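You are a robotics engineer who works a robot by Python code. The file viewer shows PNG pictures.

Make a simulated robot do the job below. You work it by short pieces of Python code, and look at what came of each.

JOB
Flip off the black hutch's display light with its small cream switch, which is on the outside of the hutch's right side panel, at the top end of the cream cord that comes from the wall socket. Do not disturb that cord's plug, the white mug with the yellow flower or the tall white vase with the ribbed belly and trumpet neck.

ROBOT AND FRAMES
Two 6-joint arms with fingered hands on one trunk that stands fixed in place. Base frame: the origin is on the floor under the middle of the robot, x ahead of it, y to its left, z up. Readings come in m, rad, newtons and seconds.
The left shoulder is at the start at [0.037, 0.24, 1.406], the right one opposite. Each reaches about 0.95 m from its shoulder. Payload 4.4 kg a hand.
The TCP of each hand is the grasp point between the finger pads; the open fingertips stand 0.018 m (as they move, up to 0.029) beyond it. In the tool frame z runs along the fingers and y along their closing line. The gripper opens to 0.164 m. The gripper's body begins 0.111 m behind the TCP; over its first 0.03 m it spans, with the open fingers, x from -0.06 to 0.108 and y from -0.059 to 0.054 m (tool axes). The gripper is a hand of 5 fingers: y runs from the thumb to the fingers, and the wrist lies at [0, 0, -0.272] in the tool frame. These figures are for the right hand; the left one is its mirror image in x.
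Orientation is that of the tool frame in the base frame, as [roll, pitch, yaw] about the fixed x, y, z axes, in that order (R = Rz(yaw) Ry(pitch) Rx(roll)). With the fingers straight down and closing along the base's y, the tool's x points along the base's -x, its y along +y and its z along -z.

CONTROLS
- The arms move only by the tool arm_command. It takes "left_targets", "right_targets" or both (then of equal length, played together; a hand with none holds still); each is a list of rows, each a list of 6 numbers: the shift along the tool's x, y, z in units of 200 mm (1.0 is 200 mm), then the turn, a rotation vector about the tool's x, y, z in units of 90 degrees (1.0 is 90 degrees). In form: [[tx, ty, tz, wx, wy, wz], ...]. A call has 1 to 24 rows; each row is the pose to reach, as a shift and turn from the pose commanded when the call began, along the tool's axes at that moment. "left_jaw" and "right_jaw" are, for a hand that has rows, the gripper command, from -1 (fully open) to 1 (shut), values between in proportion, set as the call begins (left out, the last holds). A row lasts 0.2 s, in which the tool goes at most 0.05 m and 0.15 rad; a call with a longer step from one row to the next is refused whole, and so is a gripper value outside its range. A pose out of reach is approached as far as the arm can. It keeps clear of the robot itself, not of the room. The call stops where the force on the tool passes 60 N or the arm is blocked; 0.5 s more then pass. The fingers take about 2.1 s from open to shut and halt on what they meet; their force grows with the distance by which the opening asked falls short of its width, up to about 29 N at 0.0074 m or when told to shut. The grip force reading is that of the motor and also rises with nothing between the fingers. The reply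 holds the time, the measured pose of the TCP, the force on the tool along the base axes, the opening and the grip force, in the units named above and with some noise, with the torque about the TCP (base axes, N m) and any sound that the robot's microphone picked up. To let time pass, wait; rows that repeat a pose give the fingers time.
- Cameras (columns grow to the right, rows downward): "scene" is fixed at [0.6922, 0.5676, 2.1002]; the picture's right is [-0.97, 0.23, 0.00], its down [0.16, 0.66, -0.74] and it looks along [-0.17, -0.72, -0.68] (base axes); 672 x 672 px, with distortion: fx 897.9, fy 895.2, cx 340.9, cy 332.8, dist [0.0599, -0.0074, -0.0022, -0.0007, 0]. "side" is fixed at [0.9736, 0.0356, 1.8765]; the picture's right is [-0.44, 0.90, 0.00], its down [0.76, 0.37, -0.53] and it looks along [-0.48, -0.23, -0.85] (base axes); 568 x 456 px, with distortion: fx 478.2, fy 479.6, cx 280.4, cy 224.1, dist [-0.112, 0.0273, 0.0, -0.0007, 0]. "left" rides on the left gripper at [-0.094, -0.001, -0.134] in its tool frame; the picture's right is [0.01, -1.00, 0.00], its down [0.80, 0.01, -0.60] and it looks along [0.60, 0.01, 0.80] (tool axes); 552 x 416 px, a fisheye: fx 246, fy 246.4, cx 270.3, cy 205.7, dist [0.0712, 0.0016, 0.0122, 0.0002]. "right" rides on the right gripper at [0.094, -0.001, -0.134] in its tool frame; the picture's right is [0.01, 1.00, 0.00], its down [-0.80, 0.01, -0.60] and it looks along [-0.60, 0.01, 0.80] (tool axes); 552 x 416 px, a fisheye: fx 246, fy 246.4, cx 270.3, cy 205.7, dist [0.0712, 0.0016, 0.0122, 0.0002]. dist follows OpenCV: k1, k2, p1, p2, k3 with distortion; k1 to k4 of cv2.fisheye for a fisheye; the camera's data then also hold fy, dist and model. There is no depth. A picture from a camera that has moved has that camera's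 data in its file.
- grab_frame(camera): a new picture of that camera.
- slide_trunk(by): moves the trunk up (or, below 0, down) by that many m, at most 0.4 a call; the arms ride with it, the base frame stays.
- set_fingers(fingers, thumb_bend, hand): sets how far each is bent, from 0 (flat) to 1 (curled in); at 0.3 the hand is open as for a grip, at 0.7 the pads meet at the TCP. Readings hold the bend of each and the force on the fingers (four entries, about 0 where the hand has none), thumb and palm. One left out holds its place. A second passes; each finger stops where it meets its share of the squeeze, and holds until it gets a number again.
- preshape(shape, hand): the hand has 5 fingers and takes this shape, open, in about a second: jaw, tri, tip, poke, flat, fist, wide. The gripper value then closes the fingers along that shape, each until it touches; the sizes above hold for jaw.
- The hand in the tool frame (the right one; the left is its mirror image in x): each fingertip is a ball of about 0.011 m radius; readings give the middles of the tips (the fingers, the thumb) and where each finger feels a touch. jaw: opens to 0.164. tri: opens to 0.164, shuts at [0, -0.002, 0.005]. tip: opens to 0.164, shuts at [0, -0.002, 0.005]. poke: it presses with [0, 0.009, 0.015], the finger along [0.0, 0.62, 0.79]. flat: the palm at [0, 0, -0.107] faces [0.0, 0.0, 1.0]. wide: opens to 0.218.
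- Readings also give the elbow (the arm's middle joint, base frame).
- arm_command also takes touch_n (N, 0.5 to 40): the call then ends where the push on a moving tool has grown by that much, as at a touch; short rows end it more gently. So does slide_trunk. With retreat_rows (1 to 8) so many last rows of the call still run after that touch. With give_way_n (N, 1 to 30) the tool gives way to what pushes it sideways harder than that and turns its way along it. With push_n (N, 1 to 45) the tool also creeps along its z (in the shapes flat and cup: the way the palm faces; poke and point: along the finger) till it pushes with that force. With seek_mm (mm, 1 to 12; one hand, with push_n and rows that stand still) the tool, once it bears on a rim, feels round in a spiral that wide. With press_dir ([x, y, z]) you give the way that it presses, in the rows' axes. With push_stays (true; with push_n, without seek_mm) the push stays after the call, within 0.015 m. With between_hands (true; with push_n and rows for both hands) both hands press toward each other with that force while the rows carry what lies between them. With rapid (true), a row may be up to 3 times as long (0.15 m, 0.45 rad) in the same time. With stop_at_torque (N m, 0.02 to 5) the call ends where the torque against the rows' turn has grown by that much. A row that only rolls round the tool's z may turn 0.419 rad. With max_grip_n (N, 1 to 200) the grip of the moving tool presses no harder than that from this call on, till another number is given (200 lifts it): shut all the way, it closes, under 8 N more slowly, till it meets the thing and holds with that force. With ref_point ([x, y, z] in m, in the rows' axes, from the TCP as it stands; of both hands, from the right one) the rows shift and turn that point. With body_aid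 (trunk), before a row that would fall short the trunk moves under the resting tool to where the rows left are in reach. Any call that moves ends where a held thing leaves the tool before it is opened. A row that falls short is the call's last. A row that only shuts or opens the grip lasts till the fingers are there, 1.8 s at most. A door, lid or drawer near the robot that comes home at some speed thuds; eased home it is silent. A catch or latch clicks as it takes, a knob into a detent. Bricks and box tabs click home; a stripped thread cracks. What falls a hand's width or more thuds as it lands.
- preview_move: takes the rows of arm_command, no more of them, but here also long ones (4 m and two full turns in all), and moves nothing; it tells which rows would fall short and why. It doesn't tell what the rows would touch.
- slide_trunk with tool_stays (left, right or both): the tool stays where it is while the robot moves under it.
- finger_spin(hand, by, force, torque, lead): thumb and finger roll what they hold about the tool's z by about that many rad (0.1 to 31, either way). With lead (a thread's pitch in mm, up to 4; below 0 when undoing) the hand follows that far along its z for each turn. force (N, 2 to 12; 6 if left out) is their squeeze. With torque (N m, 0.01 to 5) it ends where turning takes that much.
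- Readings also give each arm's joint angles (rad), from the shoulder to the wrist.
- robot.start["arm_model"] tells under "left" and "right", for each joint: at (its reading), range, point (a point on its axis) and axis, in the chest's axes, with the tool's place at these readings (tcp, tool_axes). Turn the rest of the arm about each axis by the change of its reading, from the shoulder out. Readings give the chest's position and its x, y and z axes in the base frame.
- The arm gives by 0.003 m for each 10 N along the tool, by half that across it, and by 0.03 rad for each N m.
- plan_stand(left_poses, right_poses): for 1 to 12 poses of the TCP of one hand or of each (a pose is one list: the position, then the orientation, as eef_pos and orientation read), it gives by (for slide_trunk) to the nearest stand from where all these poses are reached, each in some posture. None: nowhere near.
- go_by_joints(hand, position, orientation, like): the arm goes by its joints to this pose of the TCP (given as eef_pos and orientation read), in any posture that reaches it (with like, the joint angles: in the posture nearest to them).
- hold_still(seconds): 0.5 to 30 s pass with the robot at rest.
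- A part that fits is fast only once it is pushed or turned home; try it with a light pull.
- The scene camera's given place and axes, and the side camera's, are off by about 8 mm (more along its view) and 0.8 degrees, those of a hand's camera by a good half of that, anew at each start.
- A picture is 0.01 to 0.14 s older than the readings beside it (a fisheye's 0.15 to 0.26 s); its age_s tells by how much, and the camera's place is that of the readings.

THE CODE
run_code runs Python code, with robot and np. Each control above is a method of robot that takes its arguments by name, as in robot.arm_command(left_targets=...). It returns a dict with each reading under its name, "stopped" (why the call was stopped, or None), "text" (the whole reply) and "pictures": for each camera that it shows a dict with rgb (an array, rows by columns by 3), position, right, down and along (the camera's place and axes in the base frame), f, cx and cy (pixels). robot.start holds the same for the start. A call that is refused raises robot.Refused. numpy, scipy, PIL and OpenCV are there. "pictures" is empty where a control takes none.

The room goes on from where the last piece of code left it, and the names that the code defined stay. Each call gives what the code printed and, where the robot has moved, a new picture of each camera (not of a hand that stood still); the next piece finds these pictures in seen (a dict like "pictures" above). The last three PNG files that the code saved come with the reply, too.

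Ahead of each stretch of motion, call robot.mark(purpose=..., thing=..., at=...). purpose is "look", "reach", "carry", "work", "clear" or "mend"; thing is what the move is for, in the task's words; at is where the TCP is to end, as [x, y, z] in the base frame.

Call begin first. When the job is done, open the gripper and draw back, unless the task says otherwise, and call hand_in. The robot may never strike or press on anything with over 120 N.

Request:
begin()

```text
The code runs in /workdir/runs/start0.
clock: 0.0
left_eef_pos: [0.6533, 0.2416, 1.0024]
left_orientation: [3.139, -0.002, 3.141]
left_ft_force: [0.0, -0.1, -0.7]
left_torque: [-0.01, -0.01, 0.01]
left_grip_width: 0.164
left_grip_force: 0.0
left_shape: jaw
left_bend: [0.3, 0.3]
left_finger forces: [0.0, 0.0, 0.0, 0.0, 0.0, 0.0]
left_fingertips: [[-0.043, 0.0935, 0.0058], [-0.014, 0.0925, 0.0061], [0.0141, 0.0935, 0.0062], [0.043, 0.0935, 0.0055], [-0.0001, -0.0962, 0.0034]]
left_joint angles: [0.88, 0.239, 0.0, 1.031, 0.274, -1.88, 1.707]
left_elbow: [0.3289, 0.2795, 1.206]
right_eef_pos: [0.3577, -0.4404, 1.2067]
right_orientation: [-3.141, -0.003, -3.141]
right_ft_force: [0.0, -1.4, 0.7]
right_torque: [-0.01, 0.05, -0.01]
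right_grip_width: 0.164
right_grip_force: 0.0
right_shape: jaw
right_bend: [0.3, 0.3]
right_finger forces: [0.0, 0.1, 0.0, 0.1, 0.0, 0.0]
right_fingertips: [[0.0427, 0.0932, 0.0071], [0.0133, 0.094, 0.0059], [-0.0138, 0.0929, 0.0072], [-0.0436, 0.0931, 0.007], [0.0009, -0.0959, 0.0038]]
right_joint angles: [0.14, 1.766, 0.0, 2.11, -1.335, 1.581, 2.14]
right_elbow: [0.0607, -0.5888, 1.4731]
trunk travel left (down, up): [-0.65, 0.092]
chest position: [0.0081, -0.0023, 1.3971]
chest axes: [[1.0, -0.0004, -0.0077], [0.0004, 1.0, 0.002], [0.0077, -0.002, 1.0]]
at 0 s; pictures: scene, right, left, side
```

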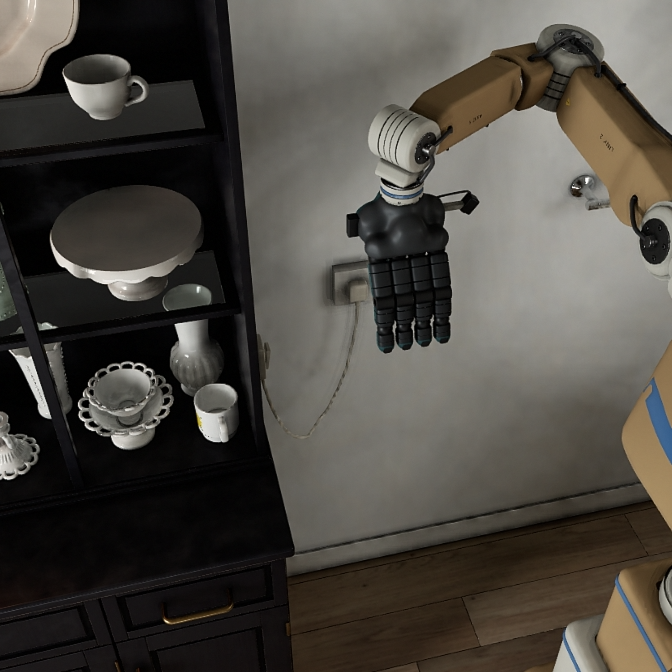

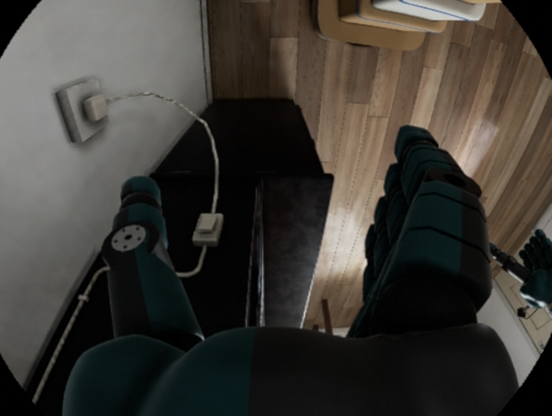

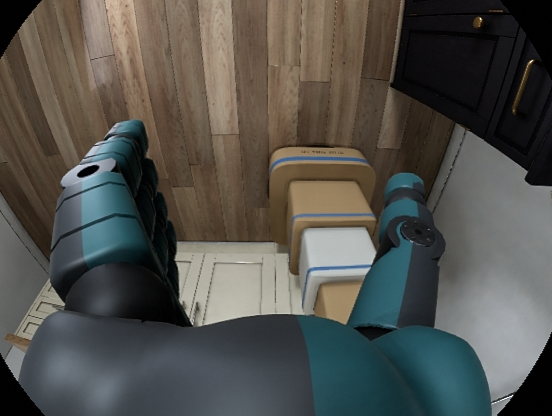

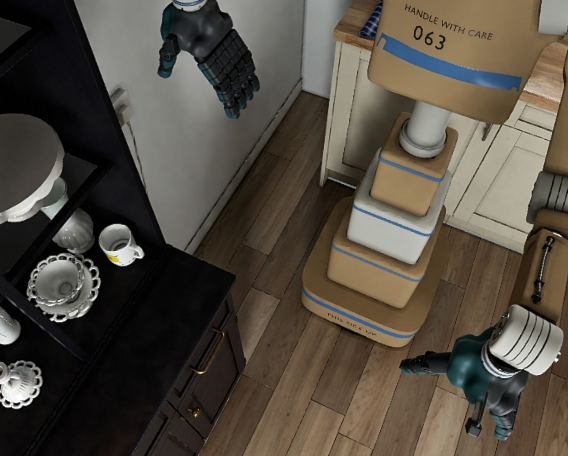

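```python
from PIL import Image
import cv2
S=robot.start
print(S.keys())
P=S['pictures']
for k,v in P.items():
    print(k,{a:(b if a!='rgb' else b.shape) for a,b in v.items()})
def crop(img,box,s,name,gain=1.0,gamma=1.0):
    a=img[box[1]:box[3],box[0]:box[2]].astype(float)/255
    a=np.clip(a*gain,0,1)**gamma
    a=(a*255).astype(np.uint8)
    a=cv2.resize(a,None,fx=s,fy=s,interpolation=cv2.INTER_CUBIC)
    Image.fromarray(a).save(name)
crop(P['scene']['rgb'],(200,230,400,480),4,'a.png',1.3,0.7)
crop(P['right']['rgb'],(130,150,290,310),6,'b.png',1.3,0.7)
crop(P['right']['rgb'],(0,0,552,416),2,'c.png',1.3,0.6)
print(S['arm_model'])
```

```text
dict_keys(['stopped', 'text', 'clock', 'left_eef_pos', 'left_orientation', 'left_ft_force', 'left_torque', 'left_grip_width', 'left_grip_force', 'left_shape', 'left_bend', 'left_finger forces', 'left_fingertips', 'left_joint angles', 'left_elbow', 'right_eef_pos', 'right_orientation', 'right_ft_force', 'right_torque', 'right_grip_width', 'right_grip_force', 'right_shape', 'right_bend', 'right_finger forces', 'right_fingertips', 'right_joint angles', 'right_elbow', 'trunk travel left (down, up)', 'chest position', 'chest axes', 'pictures', 'arm_model'])
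scene {'position': array([0.6922, 0.5676, 2.1002]), 'right': array([-0.9728,  0.2316,  0.    ]), 'down': array([ 0.1567,  0.658 , -0.7366]), 'along': array([-0.1706, -0.7165, -0.6763]), 'f': 897.9, 'cx': 340.9, 'cy': 332.8, 'fy': 895.2, 'dist': array([ 0.0599, -0.0074, -0.0022, -0.0007,  0.    ]), 'model': 'radial', 'age_s': 0.123, 'rgb': (672, 672, 3)}
right {'position': array([ 0.2641, -0.4417,  1.3405]), 'right': array([-1.270e-02,  9.999e-01,  1.000e-04]), 'down': array([0.8019, 0.0102, 0.5973]), 'along': array([ 0.5973,  0.0077, -0.802 ]), 'f': 246.0, 'cx': 270.3, 'cy': 205.7, 'fy': 246.4, 'dist': array([0.0712, 0.0016, 0.0122, 0.0002]), 'model': 'fisheye', 'age_s': 0.252, 'rgb': (416, 552, 3)}
left {'position': array([0.7462, 0.2399, 1.1376]), 'right': array([-1.050e-02, -9.999e-01, -4.000e-04]), 'down': array([-0.7987,  0.0082,  0.6017]), 'along': array([-0.6016,  0.0066, -0.7988]), 'f': 246.0, 'cx': 270.3, 'cy': 205.7, 'fy': 246.4, 'dist': array([0.0712, 0.0016, 0.0122, 0.0002]), 'model': 'fisheye', 'age_s': 0.18, 'rgb': (416, 552, 3)}
side {'position': array([0.9736, 0.0356, 1.8765]), 'right': array([-0.4366,  0.8997,  0.    ]), 'down': array([ 0.7636,  0.3705, -0.5288]), 'along': array([-0.4758, -0.2309, -0.8487]), 'f': 478.2, 'cx': 280.4, 'cy': 224.1, 'fy': 479.6, 'dist': array([-0.112 ,  0.0273,  0.    , -0.0007,  0.    ]), 'model': 'radial', 'age_s': 0.112, 'rgb': (456, 568, 3)}
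{'left': {'at': [0.88, 0.23841, 0.0, 1.03149, 0.27437, -1.87972, 1.70746], 'range': [[-1.15192, 2.96706], [-0.40143, 2.56563], [0.0, 0.0], [0.03491, 2.51327], [-2.86234, 2.86234], [-2.00713, 2.00713], [-3.00197, 3.00197]], 'point': [[0.0117, 0.1732, 0.0008], [0.0281, 0.2429, 0.0081], [0.1101, 0.2565, -0.0578], [0.3209, 0.2811, -0.1888], [0.4295, 0.2747, -0.1839], [0.6381, 0.2461, -0.1137], [0.6388, 0.246, -0.1687]], 'axis': [[0.0017, -0.9559, -0.2936], [0.6327, -0.2263, 0.7406], [0.0, 0.0, 0.0], [-0.0459, -0.9656, -0.2558], [-0.9399, 0.1285, -0.3164], [-0.1359, -0.9907, 0.0012], [-0.0126, 0.0029, 0.9999]], 'slides': [False, False, False, False, False, False, False], 'tcp': [0.6416, 0.2454, -0.3856], 'tool_axes': [[-0.9999, -0.0004, -0.0126], [-0.0004, 1.0, -0.0029], [0.0126, -0.0029, -0.9999]]}, 'right': {'at': [0.1405, 1.76627, 0.0, 2.11028, -1.33588, 1.58197, 2.13977], 'range': [[-1.15192, 2.96706], [-0.40143, 2.56563], [0.0, 0.0], [0.03491, 2.51327], [-2.86234, 2.86234], [-2.00713, 2.00713], [-3.00197, 3.00197]], 'point': [[0.0117, -0.1676, 0.0015], [0.0147, -0.2395, 0.0018], [0.0161, -0.3435, 0.0227], [0.05, -0.5849, 0.0759], [0.1539, -0.5538, 0.0852], [0.3408, -0.4341, 0.0893], [0.3414, -0.4343, 0.0343]], 'axis': [[-0.0018, -0.9547, 0.2974], [-0.9893, -0.0416, -0.1395], [0.0, 0.0, 0.0], [-0.145, 0.1933, 0.9704], [0.8419, 0.5393, 0.0184], [-0.5392, 0.8421, -0.0084], [0.0106, -0.0031, -0.9999]], 'slides': [False, False, False, False, False, False, False], 'tcp': [0.3437, -0.435, -0.1827], 'tool_axes': [[-0.9999, -0.0007, -0.0106], [-0.0006, 1.0, -0.0031], [0.0106, -0.0031, -0.9999]]}}
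at 0 s; pictures: a.png, b.png, c.png
```

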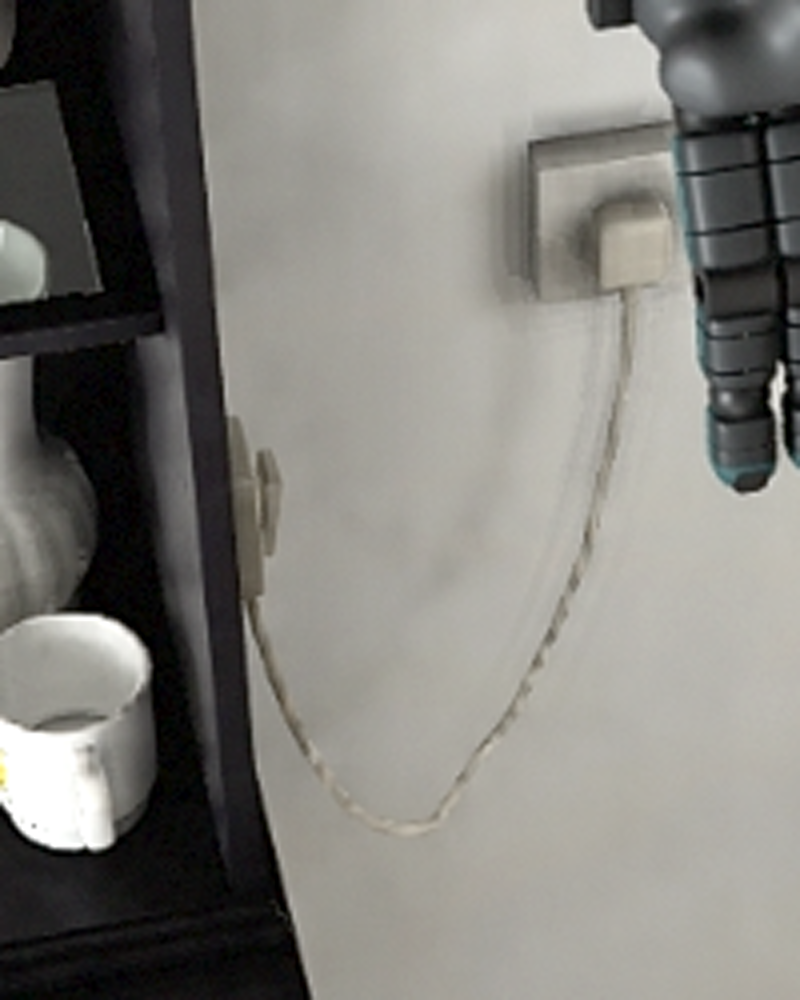

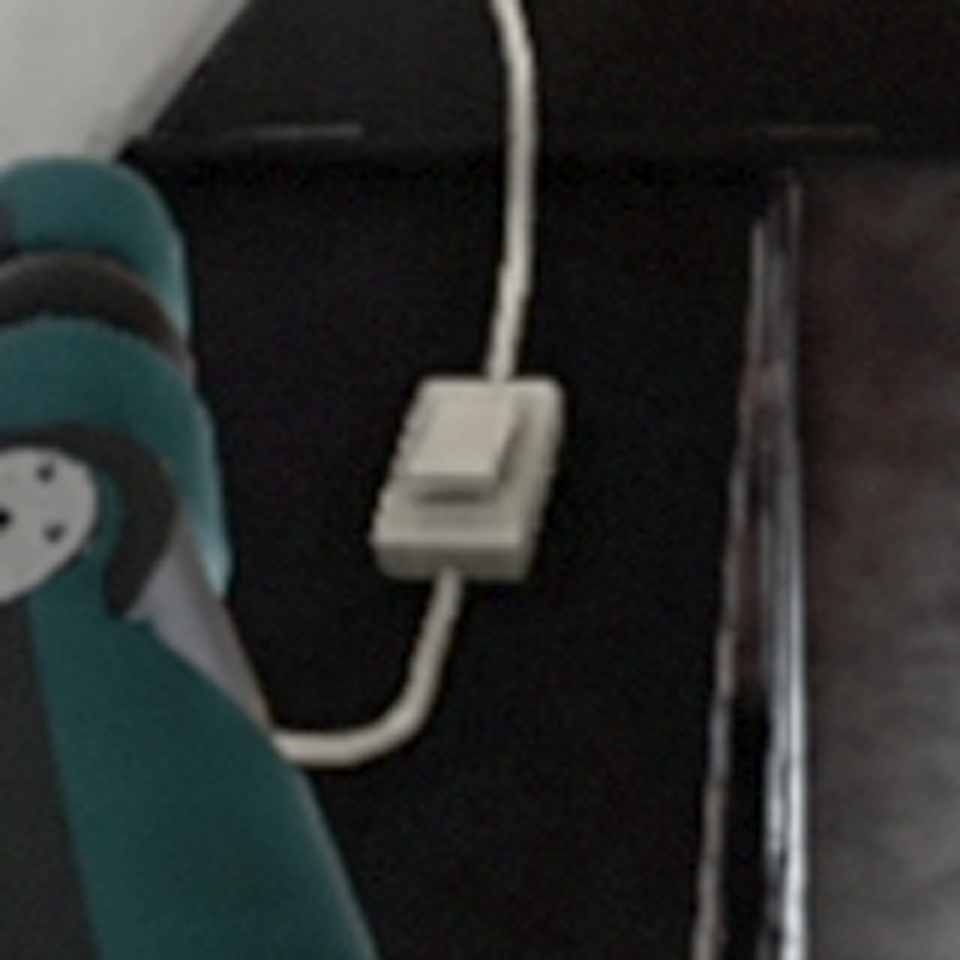

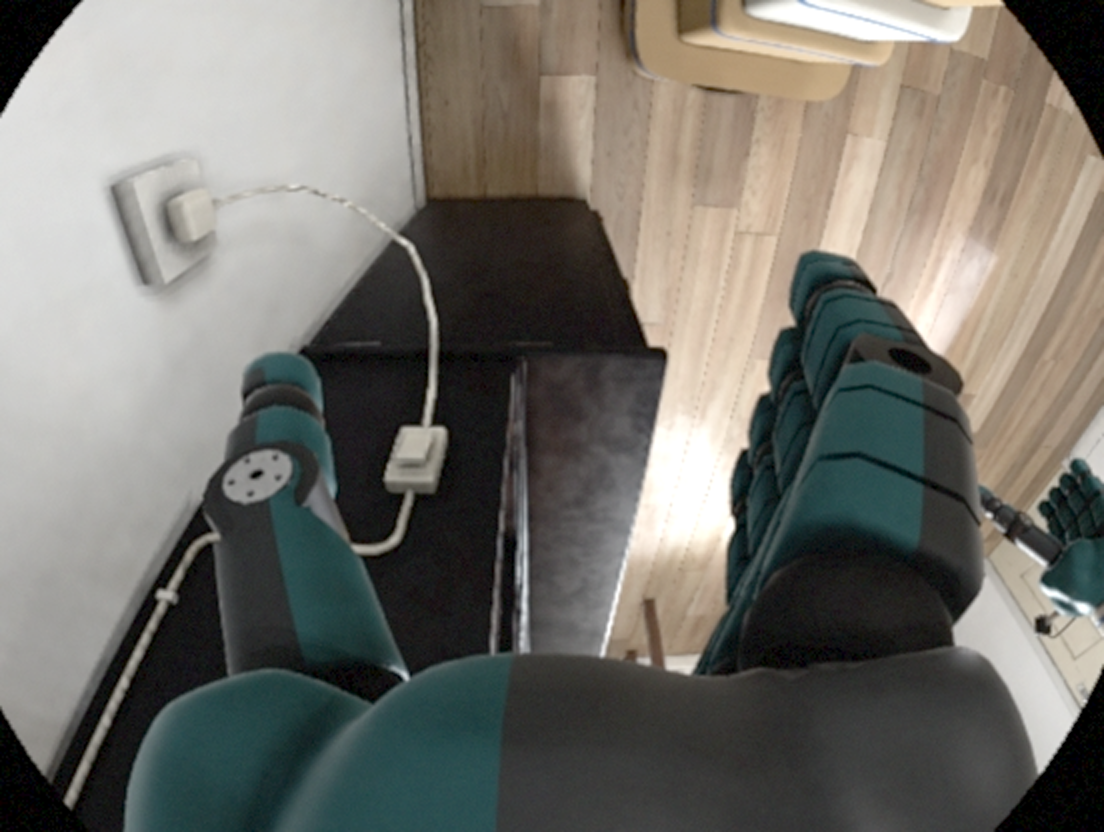

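```python
def grab(cam,n=8):
    fr=[]
    for i in range(n):
        r=robot.grab_frame(camera=cam)
        p=r['pictures'][cam]
        fr.append(p['rgb'].astype(float))
    p=dict(p); p['avg']=np.mean(fr,0); p['rgb']=np.clip(p['avg'],0,255).astype(np.uint8)
    return p
def ray(p,u,v):
    K=np.array([[p['f'],0,p['cx']],[0,p['fy'],p['cy']],[0,0,1]])
    pt=np.array([[[u,v]]],float)
    if p['model']=='fisheye':
        x=cv2.fisheye.undistortPoints(pt,K,np.array(p['dist'],float))[0,0]
    else:
        x=cv2.undistortPoints(pt,K,np.array(p['dist'],float))[0,0]
    d=x[0]*p['right']+x[1]*p['down']+p['along']
    return np.array(p['position']),d/np.linalg.norm(d)
def proj(p,X):
    X=np.atleast_2d(X)-p['position']
    c=np.stack([X@p['right'],X@p['down'],X@p['along']],1)
    K=np.array([[p['f'],0,p['cx']],[0,p['fy'],p['cy']],[0,0,1]])
    if p['model']=='fisheye':
        return cv2.fisheye.projectPoints(c[None],np.zeros(3),np.zeros(3),K,np.array(p['dist'],float))[0][0]
    return cv2.projectPoints(c,np.zeros(3),np.zeros(3),K,np.array(p['dist'],float))[0][:,0]
def tri(*rays):
    A=np.zeros((3,3));b=np.zeros(3)
    for o,d in rays:
        M=np.eye(3)-np.outer(d,d);A+=M;b+=M@o
    X=np.linalg.solve(A,b)
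    return X,[float(np.linalg.norm(np.cross(X-o,d))) for o,d in rays]
def zoom(p,box,s,name,gain=1.0,gamma=1.0,step=5,pts=None):
    a=p.get('avg',p['rgb'])[box[1]:box[3],box[0]:box[2]].astype(np.float32)/255
    a=np.clip(a*gain,0,1)**gamma
    a=cv2.resize(a,None,fx=s,fy=s,interpolation=cv2.INTER_CUBIC)
    a=np.ascontiguousarray((np.clip(a,0,1)*255).astype(np.uint8))
    for u in range(box[0],box[2]):
        if u%step==0:
            x=int((u-box[0]+.5)*s);cv2.line(a,(x,0),(x,8),(255,0,0),1);cv2.putText(a,str(u),(x-12,20),0,.4,(255,60,60),1)
    for v in range(box[1],box[3]):
        if v%step==0:
            y=int((v-box[1]+.5)*s);cv2.line(a,(0,y),(8,y),(255,0,0),1);cv2.putText(a,str(v),(10,y+4),0,.4,(255,60,60),1)
    if pts is not None:
        for u,v in pts:
            cv2.circle(a,(int((u-box[0]+.5)*s),int((v-box[1]+.5)*s)),3,(0,255,0),1)
    Image.fromarray(a).save(name)
sc0=grab('scene');r0=grab('right');sd0=grab('side')
zoom(sc0,(240,320,290,395),13,'a.png',1.4,0.8)
zoom(r0,(180,200,240,260),15,'b.png',1.2,1.0)
zoom(sd0,(80,60,260,300),4,'c.png',1.3,0.7,step=20)
print(r0['position'],robot.grab_frame(camera='left')['clock'] )
```

```text
Traceback (most recent call last):
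  File "code2", line 51, in <module>
    print(r0['position'],robot.grab_frame(camera='left')['clock'] )
                         ~~~~~~~~~~~~~~~~~~~~~~~~~~~~~~~^^^^^^^^^
KeyError: 'clock'
at 0 s; pictures: a.png, b.png, c.png
```

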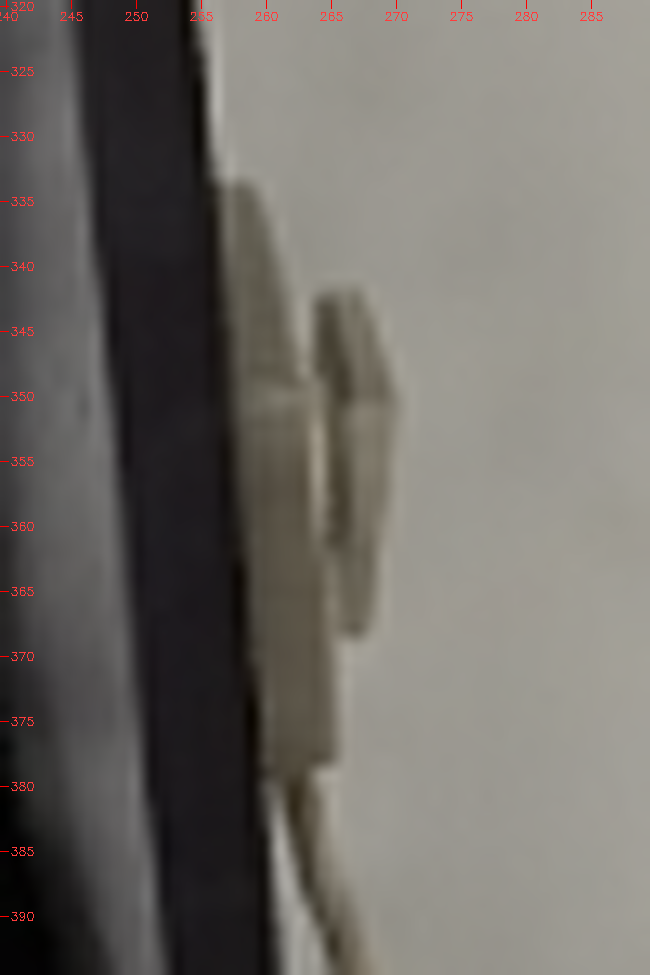

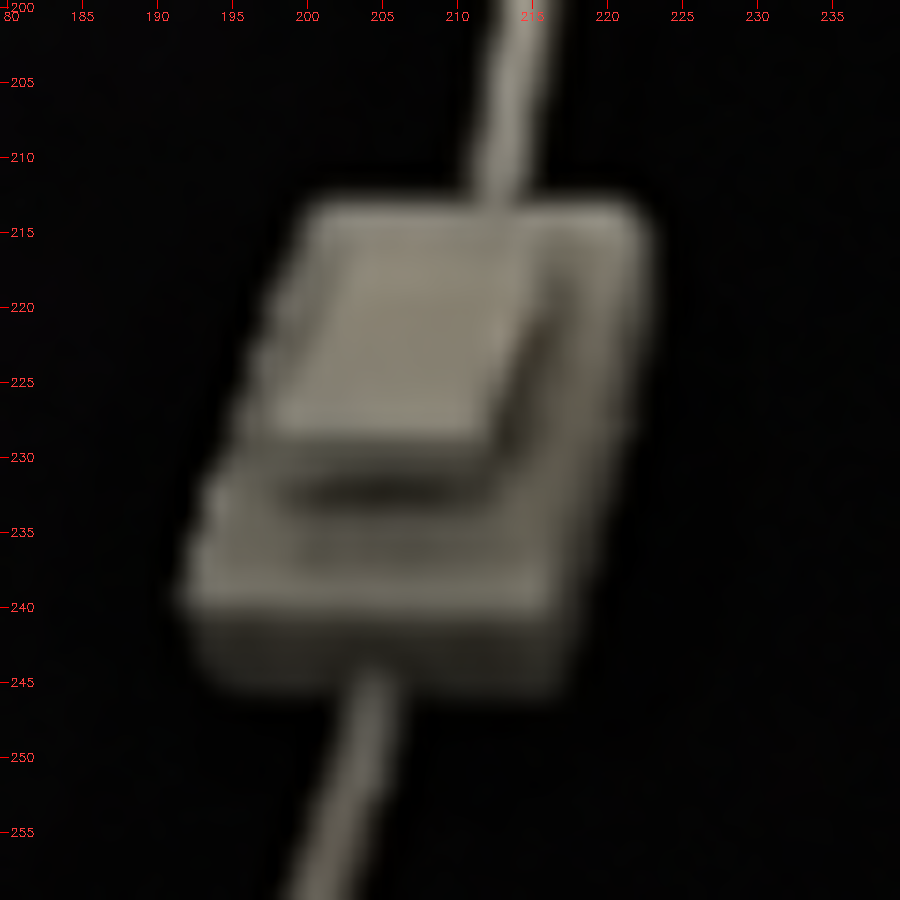

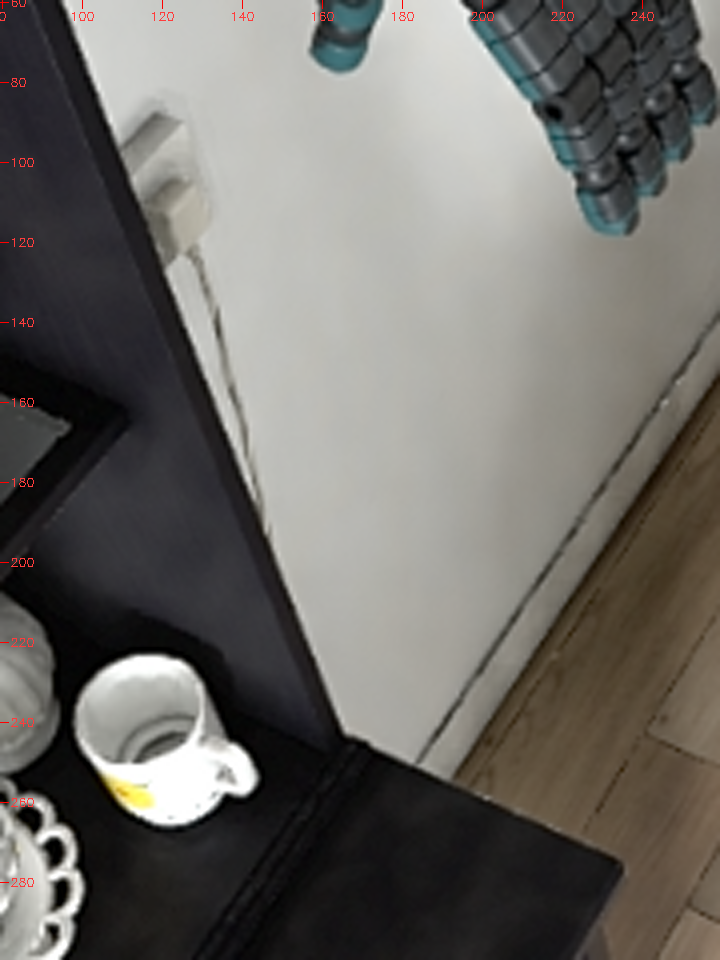

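```python
np.set_printoptions(precision=4,suppress=True)
pairs={'rock top -y':((267,341.7),(197.5,228.8)),'rock top +y':((270.2,350.3),(212,228.8)),'rock bot +y':((268,368.5),(215.5,215.5)),
'box top -y':((259,333.6),(191.5,240)),'box top +y':((263,349.7),(216.3,240)),'box bot +y':((265.6,378.5),(221.5,213)),
'counter corner':((294.5,551),(332.5,175)),'panel foot':((271,458),(262,180)),'plug':((359,292),(98,108)),'cord low':((303,437),(205,123))}
for k,(a,b) in pairs.items():
    print(k,*tri(ray(sc0,*a),ray(r0,*b)))
print('counter corner',tri(ray(sc0,294.5,551),ray(sd0,235.5,276)), tri(ray(r0,332.5,175),ray(sd0,235.5,276)))
print('plug',tri(ray(sc0,359,292),ray(sd0,126,113)), tri(ray(r0,98,108),ray(sd0,126,113)))
from scipy.spatial.transform import Rotation as Rot
def pose(r,h='right'):
    return np.array(r[h+'_eef_pos']),Rot.from_euler('xyz',r[h+'_orientation']).as_matrix()
p0,R0=pose(S)
tips=p0+np.array(S['right_fingertips'])@R0.T
print(tips)
print(proj(sc0,tips));print(proj(sd0,tips));print(proj(r0,tips))
zoom(sc0,(340,240,480,370),6,'a.png',1.4,0.8,step=10,pts=proj(sc0,tips))
zoom(sd0,(140,20,280,140),6,'b.png',1.4,0.8,step=10,pts=proj(sd0,tips))
zoom(r0,(0,0,552,416),2,'c.png',1.4,0.7,step=50,pts=proj(r0,tips))
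```

```text
rock top -y [ 0.5514 -0.5685  1.0296] [0.004128262516029763, 0.004128262516029656]
rock top +y [ 0.5496 -0.5422  1.032 ] [0.005125026695376383, 0.00512502669537642]
rock bot +y [ 0.5555 -0.5442  0.9878] [0.004791543932876587, 0.004791543932877023]
box top -y [ 0.5637 -0.5777  1.0443] [0.0030821848008654347, 0.0030821848008654156]
box top +y [ 0.5632 -0.5338  1.0447] [0.00454485012417596, 0.004544850124176073]
box bot +y [ 0.5619 -0.536   0.9724] [0.005006557911021202, 0.005006557911021085]
counter corner [ 0.5646 -0.2847  0.8123] [0.00471338477688889, 0.004713384776888918]
panel foot [ 0.5687 -0.4625  0.8412] [0.008429326984635319, 0.00842932698463516]
plug [ 0.3435 -0.7339  0.9681] [0.0038311246272268984, 0.003831124627227034]
cord low [ 0.4784 -0.6263  0.6881] [0.011163239148523048, 0.011163239148523083]
counter corner (array([ 0.5674, -0.2822,  0.8246]), [0.002675986788713505, 0.0026759867887133745]) (array([ 0.56  , -0.2851,  0.8147]), [0.0022905663330563806, 0.0022905663330564196])
plug (array([ 0.3523, -0.7084,  0.9965]), [0.0015727155077431348, 0.0015727155077432543]) (array([ 0.3391, -0.723 ,  0.9792]), [0.0014818999897250888, 0.0014818999897252166])
[[ 0.3149 -0.3472  1.1997]
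 [ 0.3443 -0.3464  1.2008]
 [ 0.3714 -0.3475  1.1994]
 [ 0.4012 -0.3473  1.1995]
 [ 0.3568 -0.5363  1.203 ]]
[[445.7854 334.2907]
 [426.9672 337.2365]
 [409.0323 340.3389]
 [389.5273 343.5968]
 [384.4804 260.1137]]
[[252.7918  84.5262]
 [246.3656  93.1577]
 [239.5301 101.9931]
 [232.3681 111.6191]
 [164.801   69.7553]]
[[413.3457 140.94  ]
 [403.0923 180.0899]
 [390.5149 209.2628]
 [380.1521 237.4202]
 [138.3746 193.6356]]
at 0 s; pictures: a.png, b.png, c.png
```

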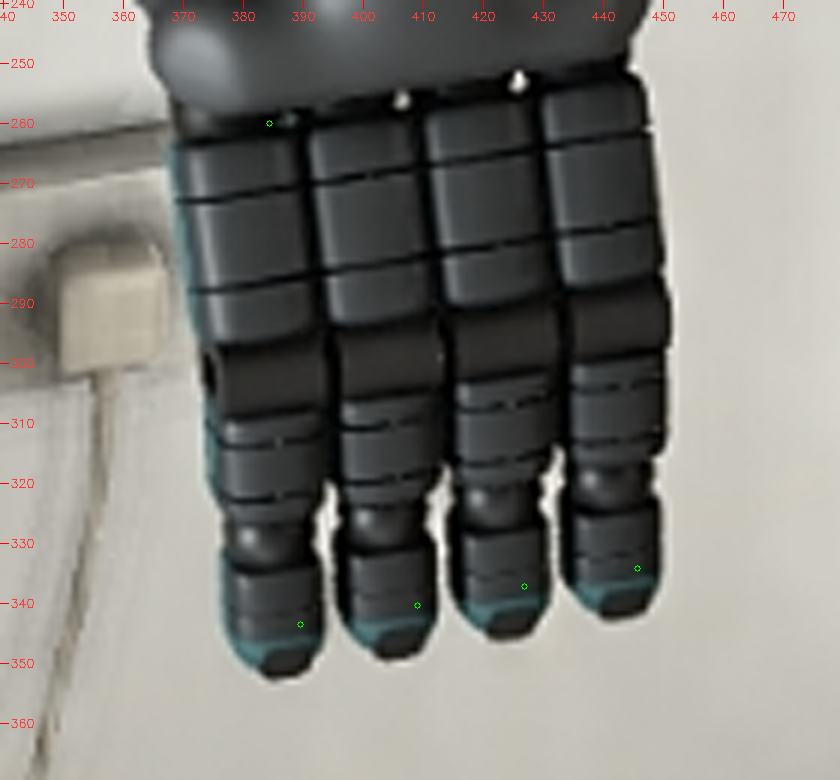

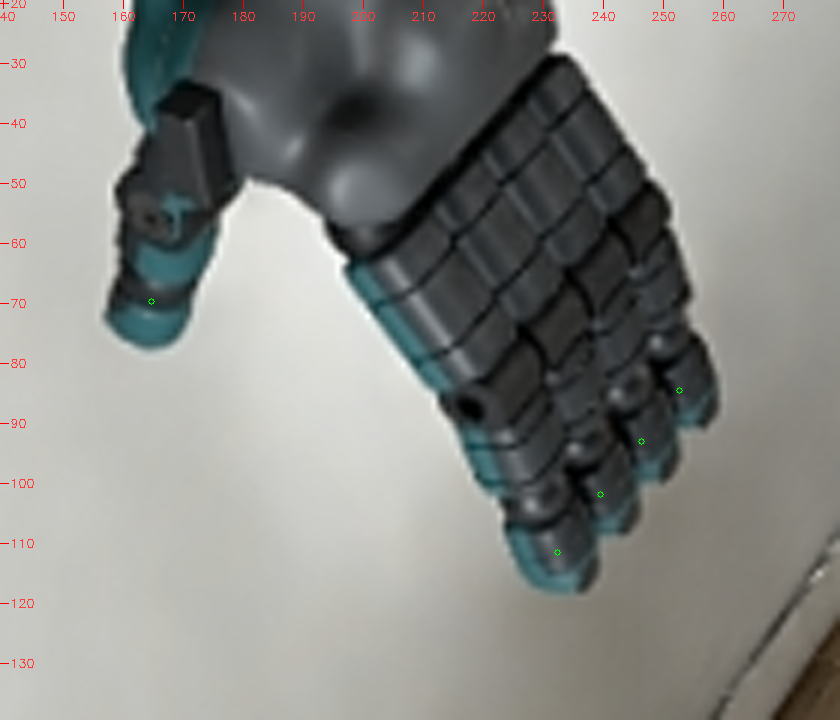

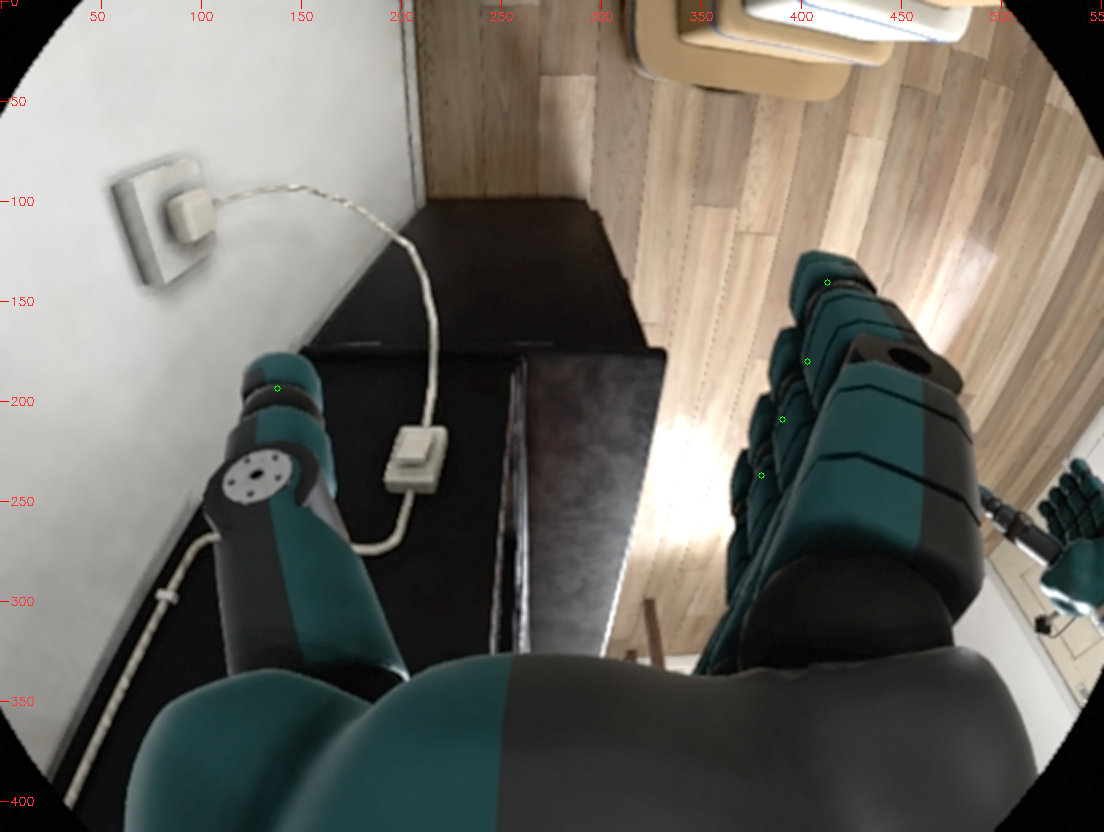

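```python
robot.mark(purpose="reach",thing="the hutch's small cream light switch",at=[0.50,-0.555,1.025])
r=robot.preshape(shape='poke',hand='right')
print(r['text'])
sc1=grab('scene',4);r1=grab('right',4);sd1=grab('side',4)
p1,R1=pose(r)
tips=p1+np.array(r['right_fingertips'])@R1.T
zoom(sc1,(330,150,490,370),4,'a.png',1.4,0.8,step=20,pts=proj(sc1,tips))
zoom(sd1,(140,0,280,140),6,'b.png',1.4,0.8,step=10,pts=proj(sd1,tips))
zoom(r1,(0,0,552,416),2,'c.png',1.4,0.7,step=50,pts=proj(r1,tips))
```

```text
clock: 1.6
left_eef_pos: [0.6526, 0.2417, 1.0021]
left_orientation: [3.139, -0.002, 3.141]
left_ft_force: [-0.4, -0.7, 0.9]
left_torque: [-0.01, -0.01, -0.01]
left_grip_width: 0.164
left_grip_force: 0.1
left_shape: jaw
left_bend: [0.3, 0.3]
left_finger forces: [0.0, 0.0, 0.1, 0.1, 0.1, 0.0]
left_fingertips: [[-0.043, 0.0935, 0.0058], [-0.014, 0.0925, 0.0061], [0.0141, 0.0935, 0.0062], [0.043, 0.0935, 0.0055], [-0.0001, -0.0962, 0.0034]]
left_joint angles: [0.88, 0.237, 0.0, 1.031, 0.272, -1.88, 1.707]
left_elbow: [0.3289, 0.2795, 1.206]
right_eef_pos: [0.3575, -0.4404, 1.2067]
right_orientation: [3.14, -0.005, -3.141]
right_ft_force: [0.6, -0.4, 0.8]
right_torque: [0.03, -0.01, 0.02]
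right_grip_width: 0.0
right_grip_force: 0.1
right_shape: poke
right_bend: [0.61, 0.72]
right_finger forces: [0.0, 0.0, 0.0, 0.0, 0.1, 0.0]
right_fingertips: [[0.0432, 0.0333, -0.0103], [0.014, 0.0332, -0.0106], [-0.0142, 0.0327, -0.0099], [-0.0433, 0.0331, -0.0102], [0.0003, 0.0236, -0.0117]]
right_joint angles: [0.141, 1.763, 0.0, 2.108, -1.335, 1.587, 2.14]
right_elbow: [0.0603, -0.5878, 1.4709]
trunk travel left (down, up): [-0.65, 0.092]
chest position: [0.0081, -0.0023, 1.3971]
chest axes: [[1.0, 0.0, -0.0077], [0.0, 1.0, 0.002], [0.0077, -0.002, 1.0]]
at 2 s; pictures: scene, right, side, a.png, b.png, c.png
```

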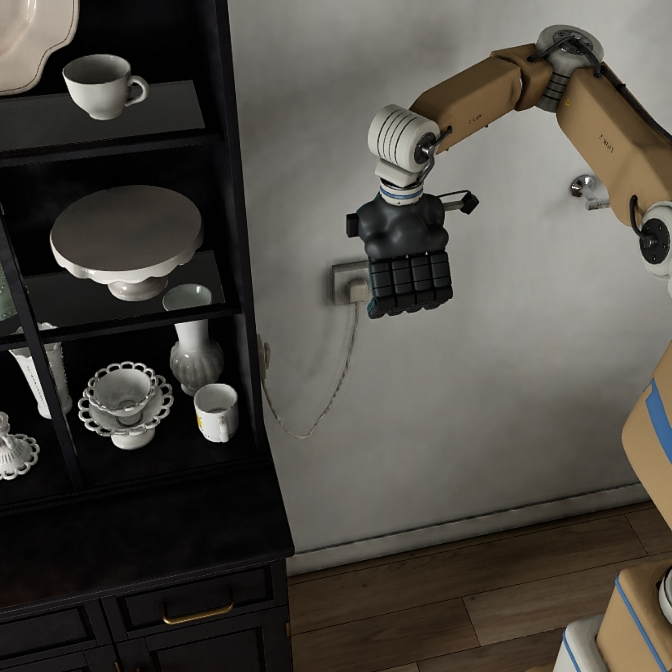

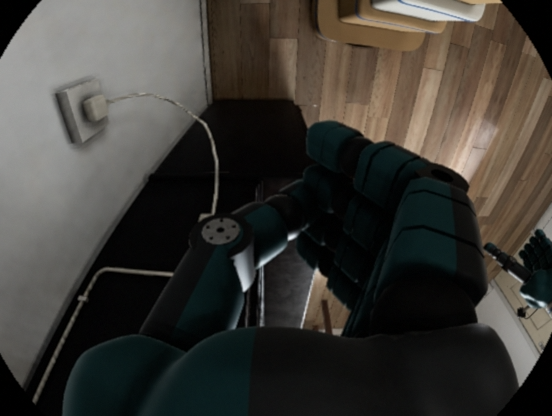

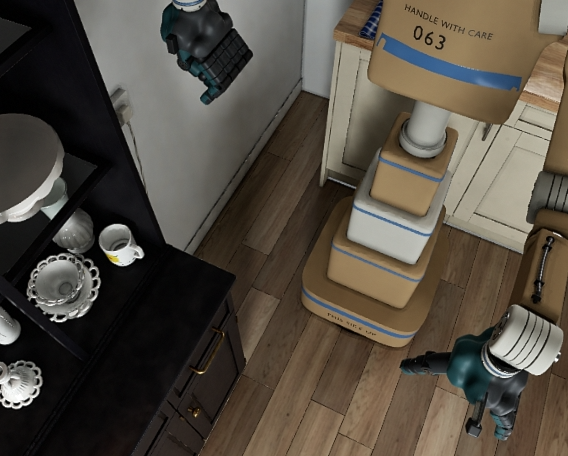

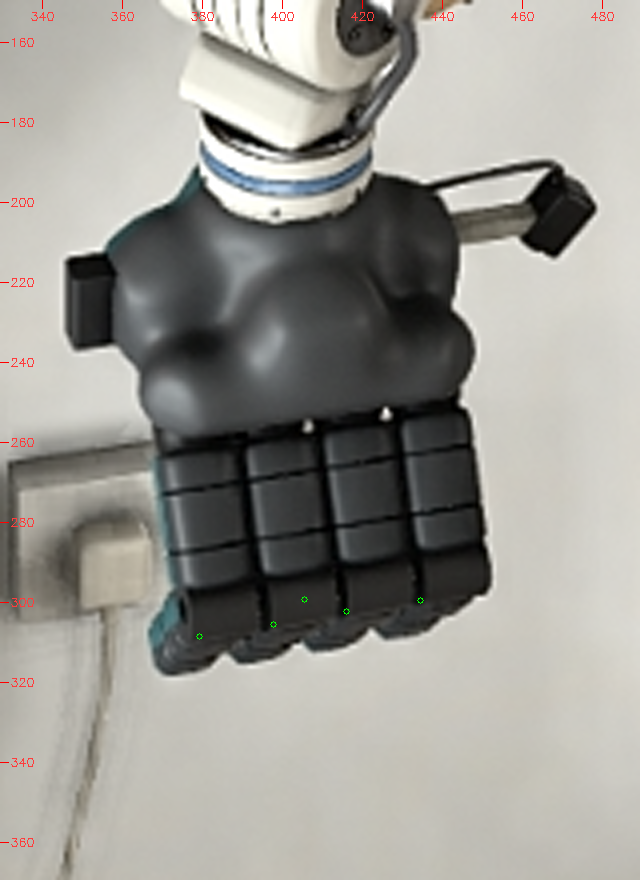

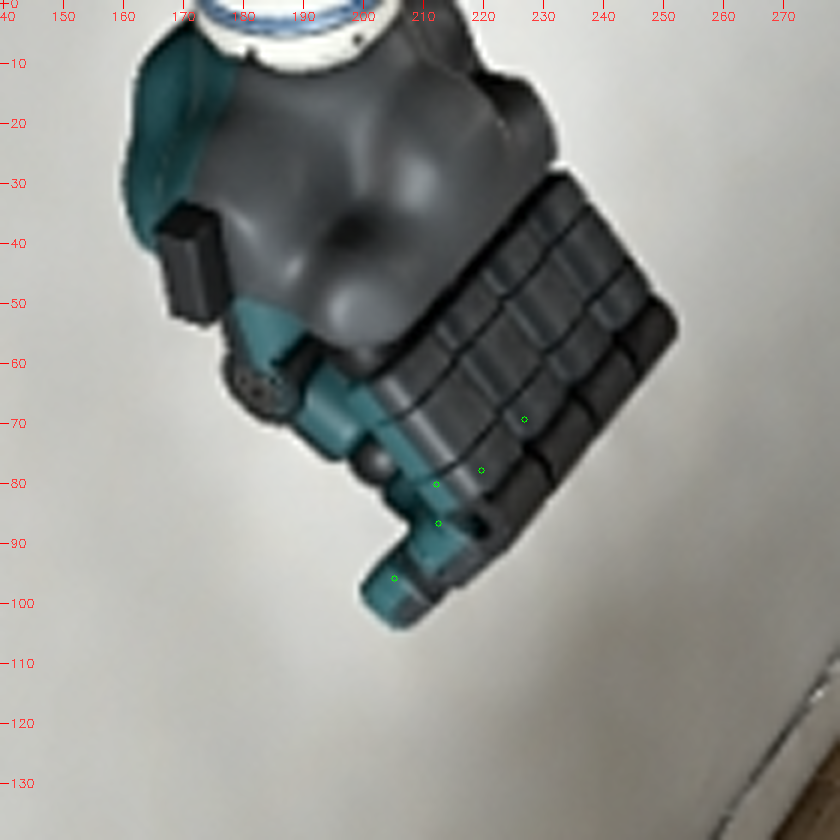

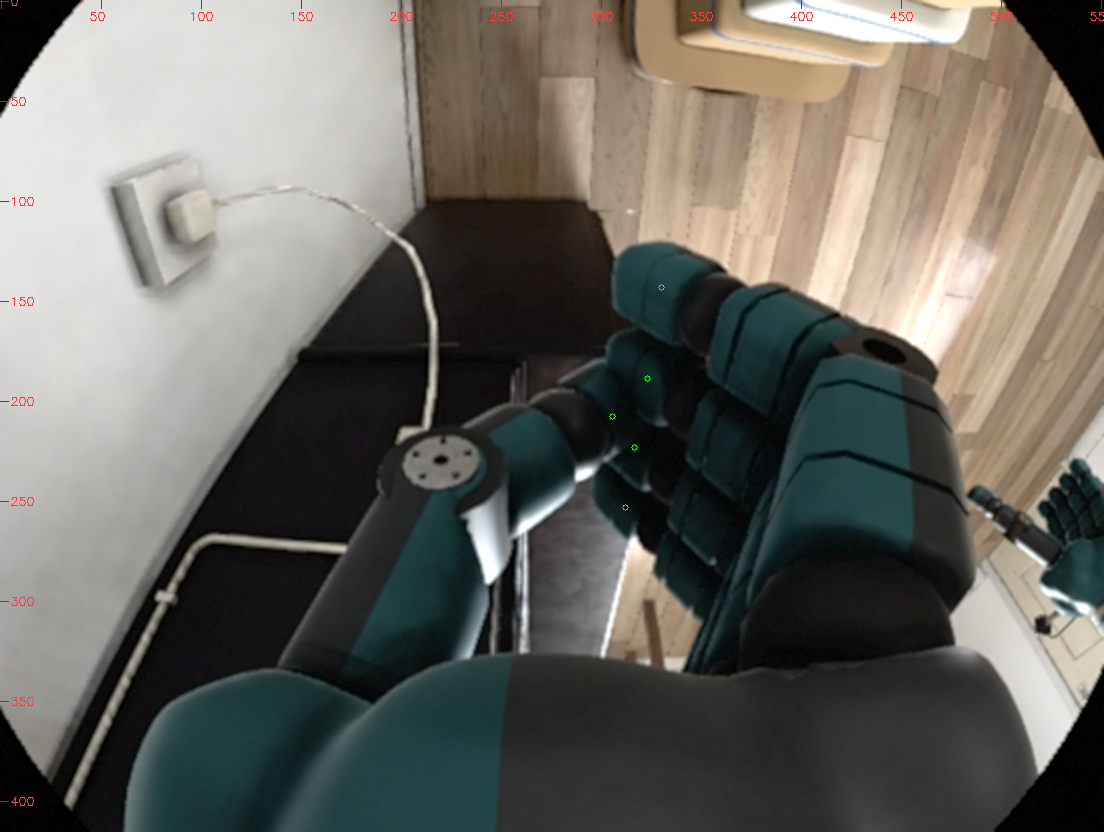

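```python
r=robot.hold_still(seconds=0.5)
for k in r:
    if k.startswith('right'): print(k,r[k])
r1=grab('right',4)
zoom(r1,(170,100,450,340),4,'c.png',2.0,0.6,step=20)
```

```text
right_eef_pos [0.3575, -0.4406, 1.2065]
right_orientation [3.14, -0.005, -3.141]
right_ft_force [0.0, 0.3, 1.2]
right_mean force [-0.29, -0.15, 0.24]
right_torque [-0.06, 0.0, 0.01]
right_grip_width 0.0
right_grip_force 0.1
right_shape poke
right_bend [0.62, 0.8]
right_finger forces [0.1, 0.0, 0.0, 0.0, 0.0, 0.0]
right_fingertips [[0.0425, 0.0322, -0.0139], [0.0138, 0.0317, -0.0133], [-0.0137, 0.0324, -0.013], [-0.0426, 0.0316, -0.0131], [0.0, 0.0215, -0.0144]]
right_joint angles [0.141, 1.763, 0.0, 2.108, -1.337, 1.587, 2.14]
right_elbow [0.0603, -0.5878, 1.4709]
at 2 s; pictures: scene, side, c.png
```

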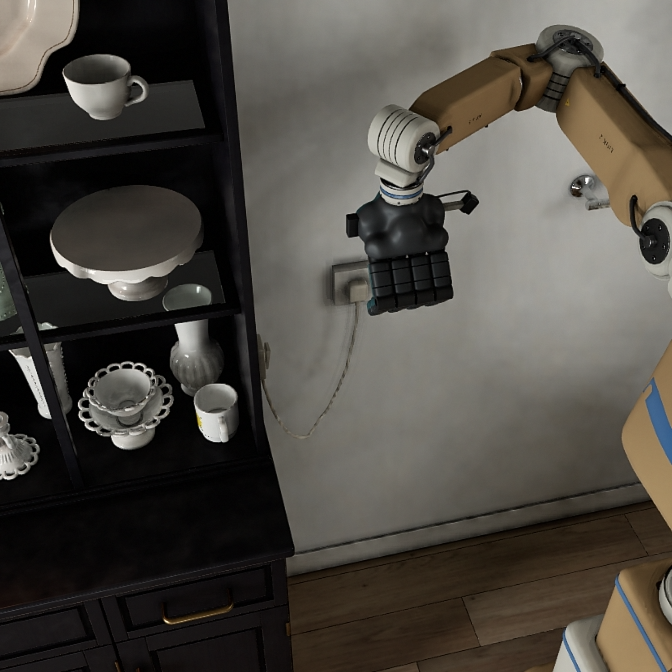

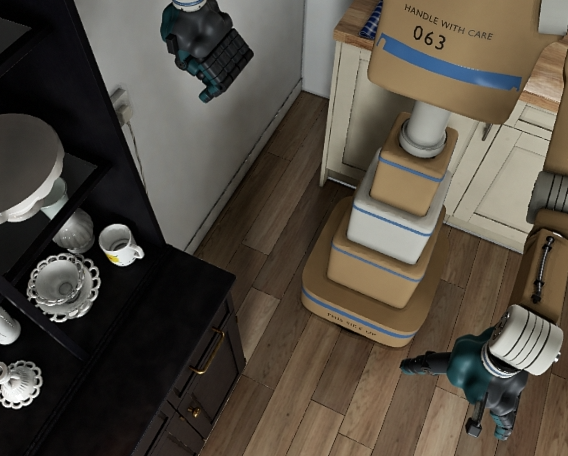

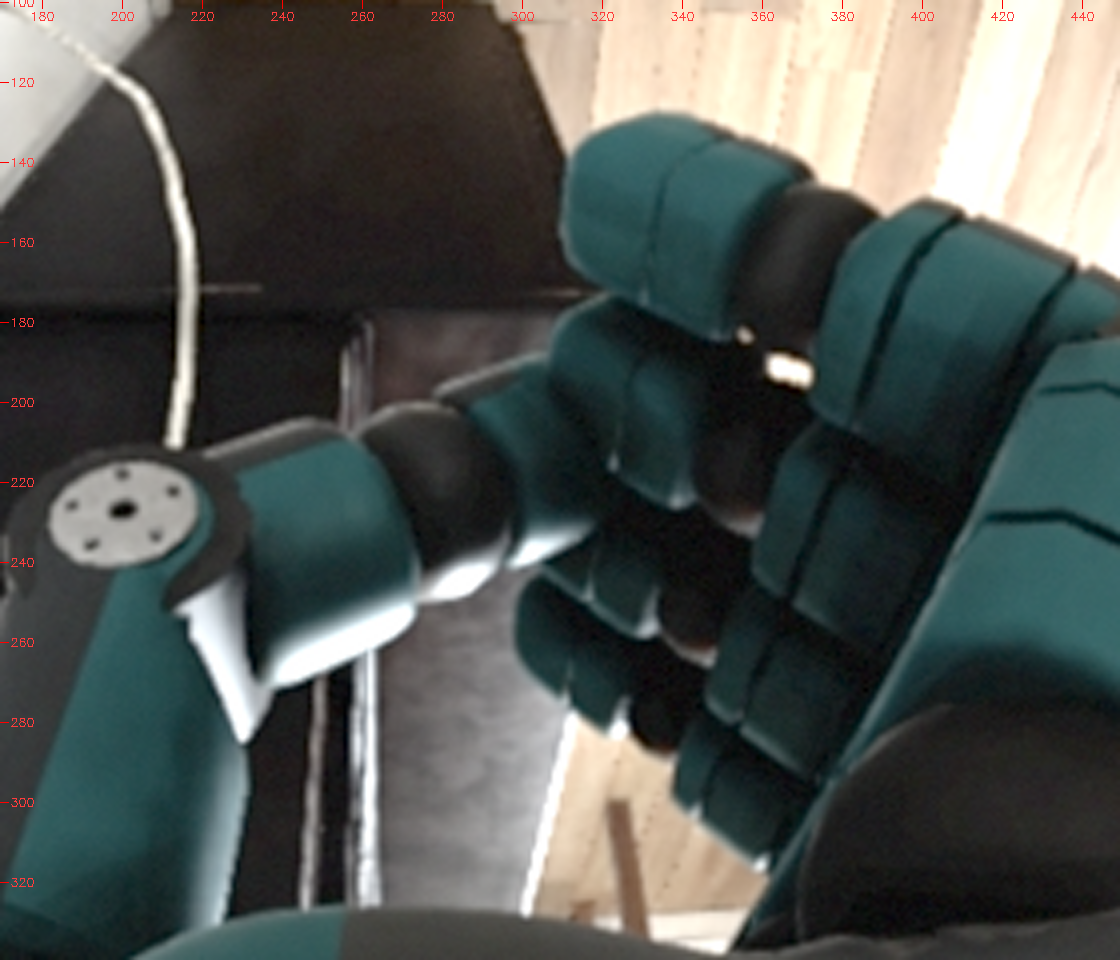

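```python
robot.mark(purpose="mend",thing="the poking thumb for the small cream switch",at=[0.3575,-0.4405,1.2066])
r=robot.set_fingers(fingers=0.9,thumb_bend=0.52,hand='right')
def show(r):
    print('stopped',r['stopped'],'clock',r.get('clock'))
    for k in r:
        if k.startswith('right') or 'sound' in k or 'heard' in k: print(k,r[k])
print(r['text'])
sc1=grab('scene',4);r1=grab('right',4);sd1=grab('side',4)
p1,R1=pose(r)
tips=p1+np.array(r['right_fingertips'])@R1.T
zoom(sd1,(140,0,280,140),6,'b.png',1.4,0.8,step=10,pts=proj(sd1,tips))
zoom(r1,(0,0,552,416),2,'c.png',1.4,0.7,step=50,pts=proj(r1,tips))
```

```text
clock: 3.6
left_eef_pos: [0.6526, 0.2416, 1.002]
left_orientation: [3.139, -0.002, 3.141]
left_ft_force: [0.1, 0.5, -0.1]
left_mean force: [0.01, 0.07, -0.03]
left_torque: [-0.03, -0.03, -0.01]
left_grip_width: 0.164
left_grip_force: 0.1
left_shape: jaw
left_bend: [0.3, 0.3]
left_finger forces: [0.0, 0.0, 0.0, 0.0, 0.0, 0.1]
left_fingertips: [[-0.043, 0.0935, 0.0058], [-0.014, 0.0925, 0.0061], [0.0141, 0.0935, 0.0062], [0.043, 0.0935, 0.0055], [-0.0001, -0.0962, 0.0034]]
left_joint angles: [0.88, 0.237, 0.0, 1.031, 0.274, -1.88, 1.707]
left_elbow: [0.3289, 0.2795, 1.206]
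right_eef_pos: [0.3575, -0.4406, 1.2064]
right_orientation: [3.14, -0.005, -3.141]
right_ft_force: [0.9, 0.1, 0.2]
right_mean force: [0.23, 0.13, -0.02]
right_torque: [0.0, -0.01, -0.01]
right_grip_width: 0.0443
right_grip_force: 0.0
right_shape: fingers
right_bend: [0.78, 0.61]
right_finger forces: [0.1, 0.0, 0.0, 0.0, 0.1, 0.0]
right_fingertips: [[0.0431, 0.0007, -0.0193], [0.0139, 0.0014, -0.0192], [-0.0136, 0.0006, -0.0197], [-0.0427, 0.0009, -0.0185], [0.0004, -0.0329, 0.0046]]
right_joint angles: [0.141, 1.763, 0.0, 2.108, -1.337, 1.587, 2.14]
right_elbow: [0.0603, -0.5878, 1.4709]
trunk travel left (down, up): [-0.65, 0.092]
chest position: [0.0081, -0.0024, 1.3971]
chest axes: [[1.0, 0.0, -0.0077], [0.0, 1.0, 0.0021], [0.0077, -0.0021, 1.0]]
at 4 s; pictures: scene, right, side, b.png, c.png
```

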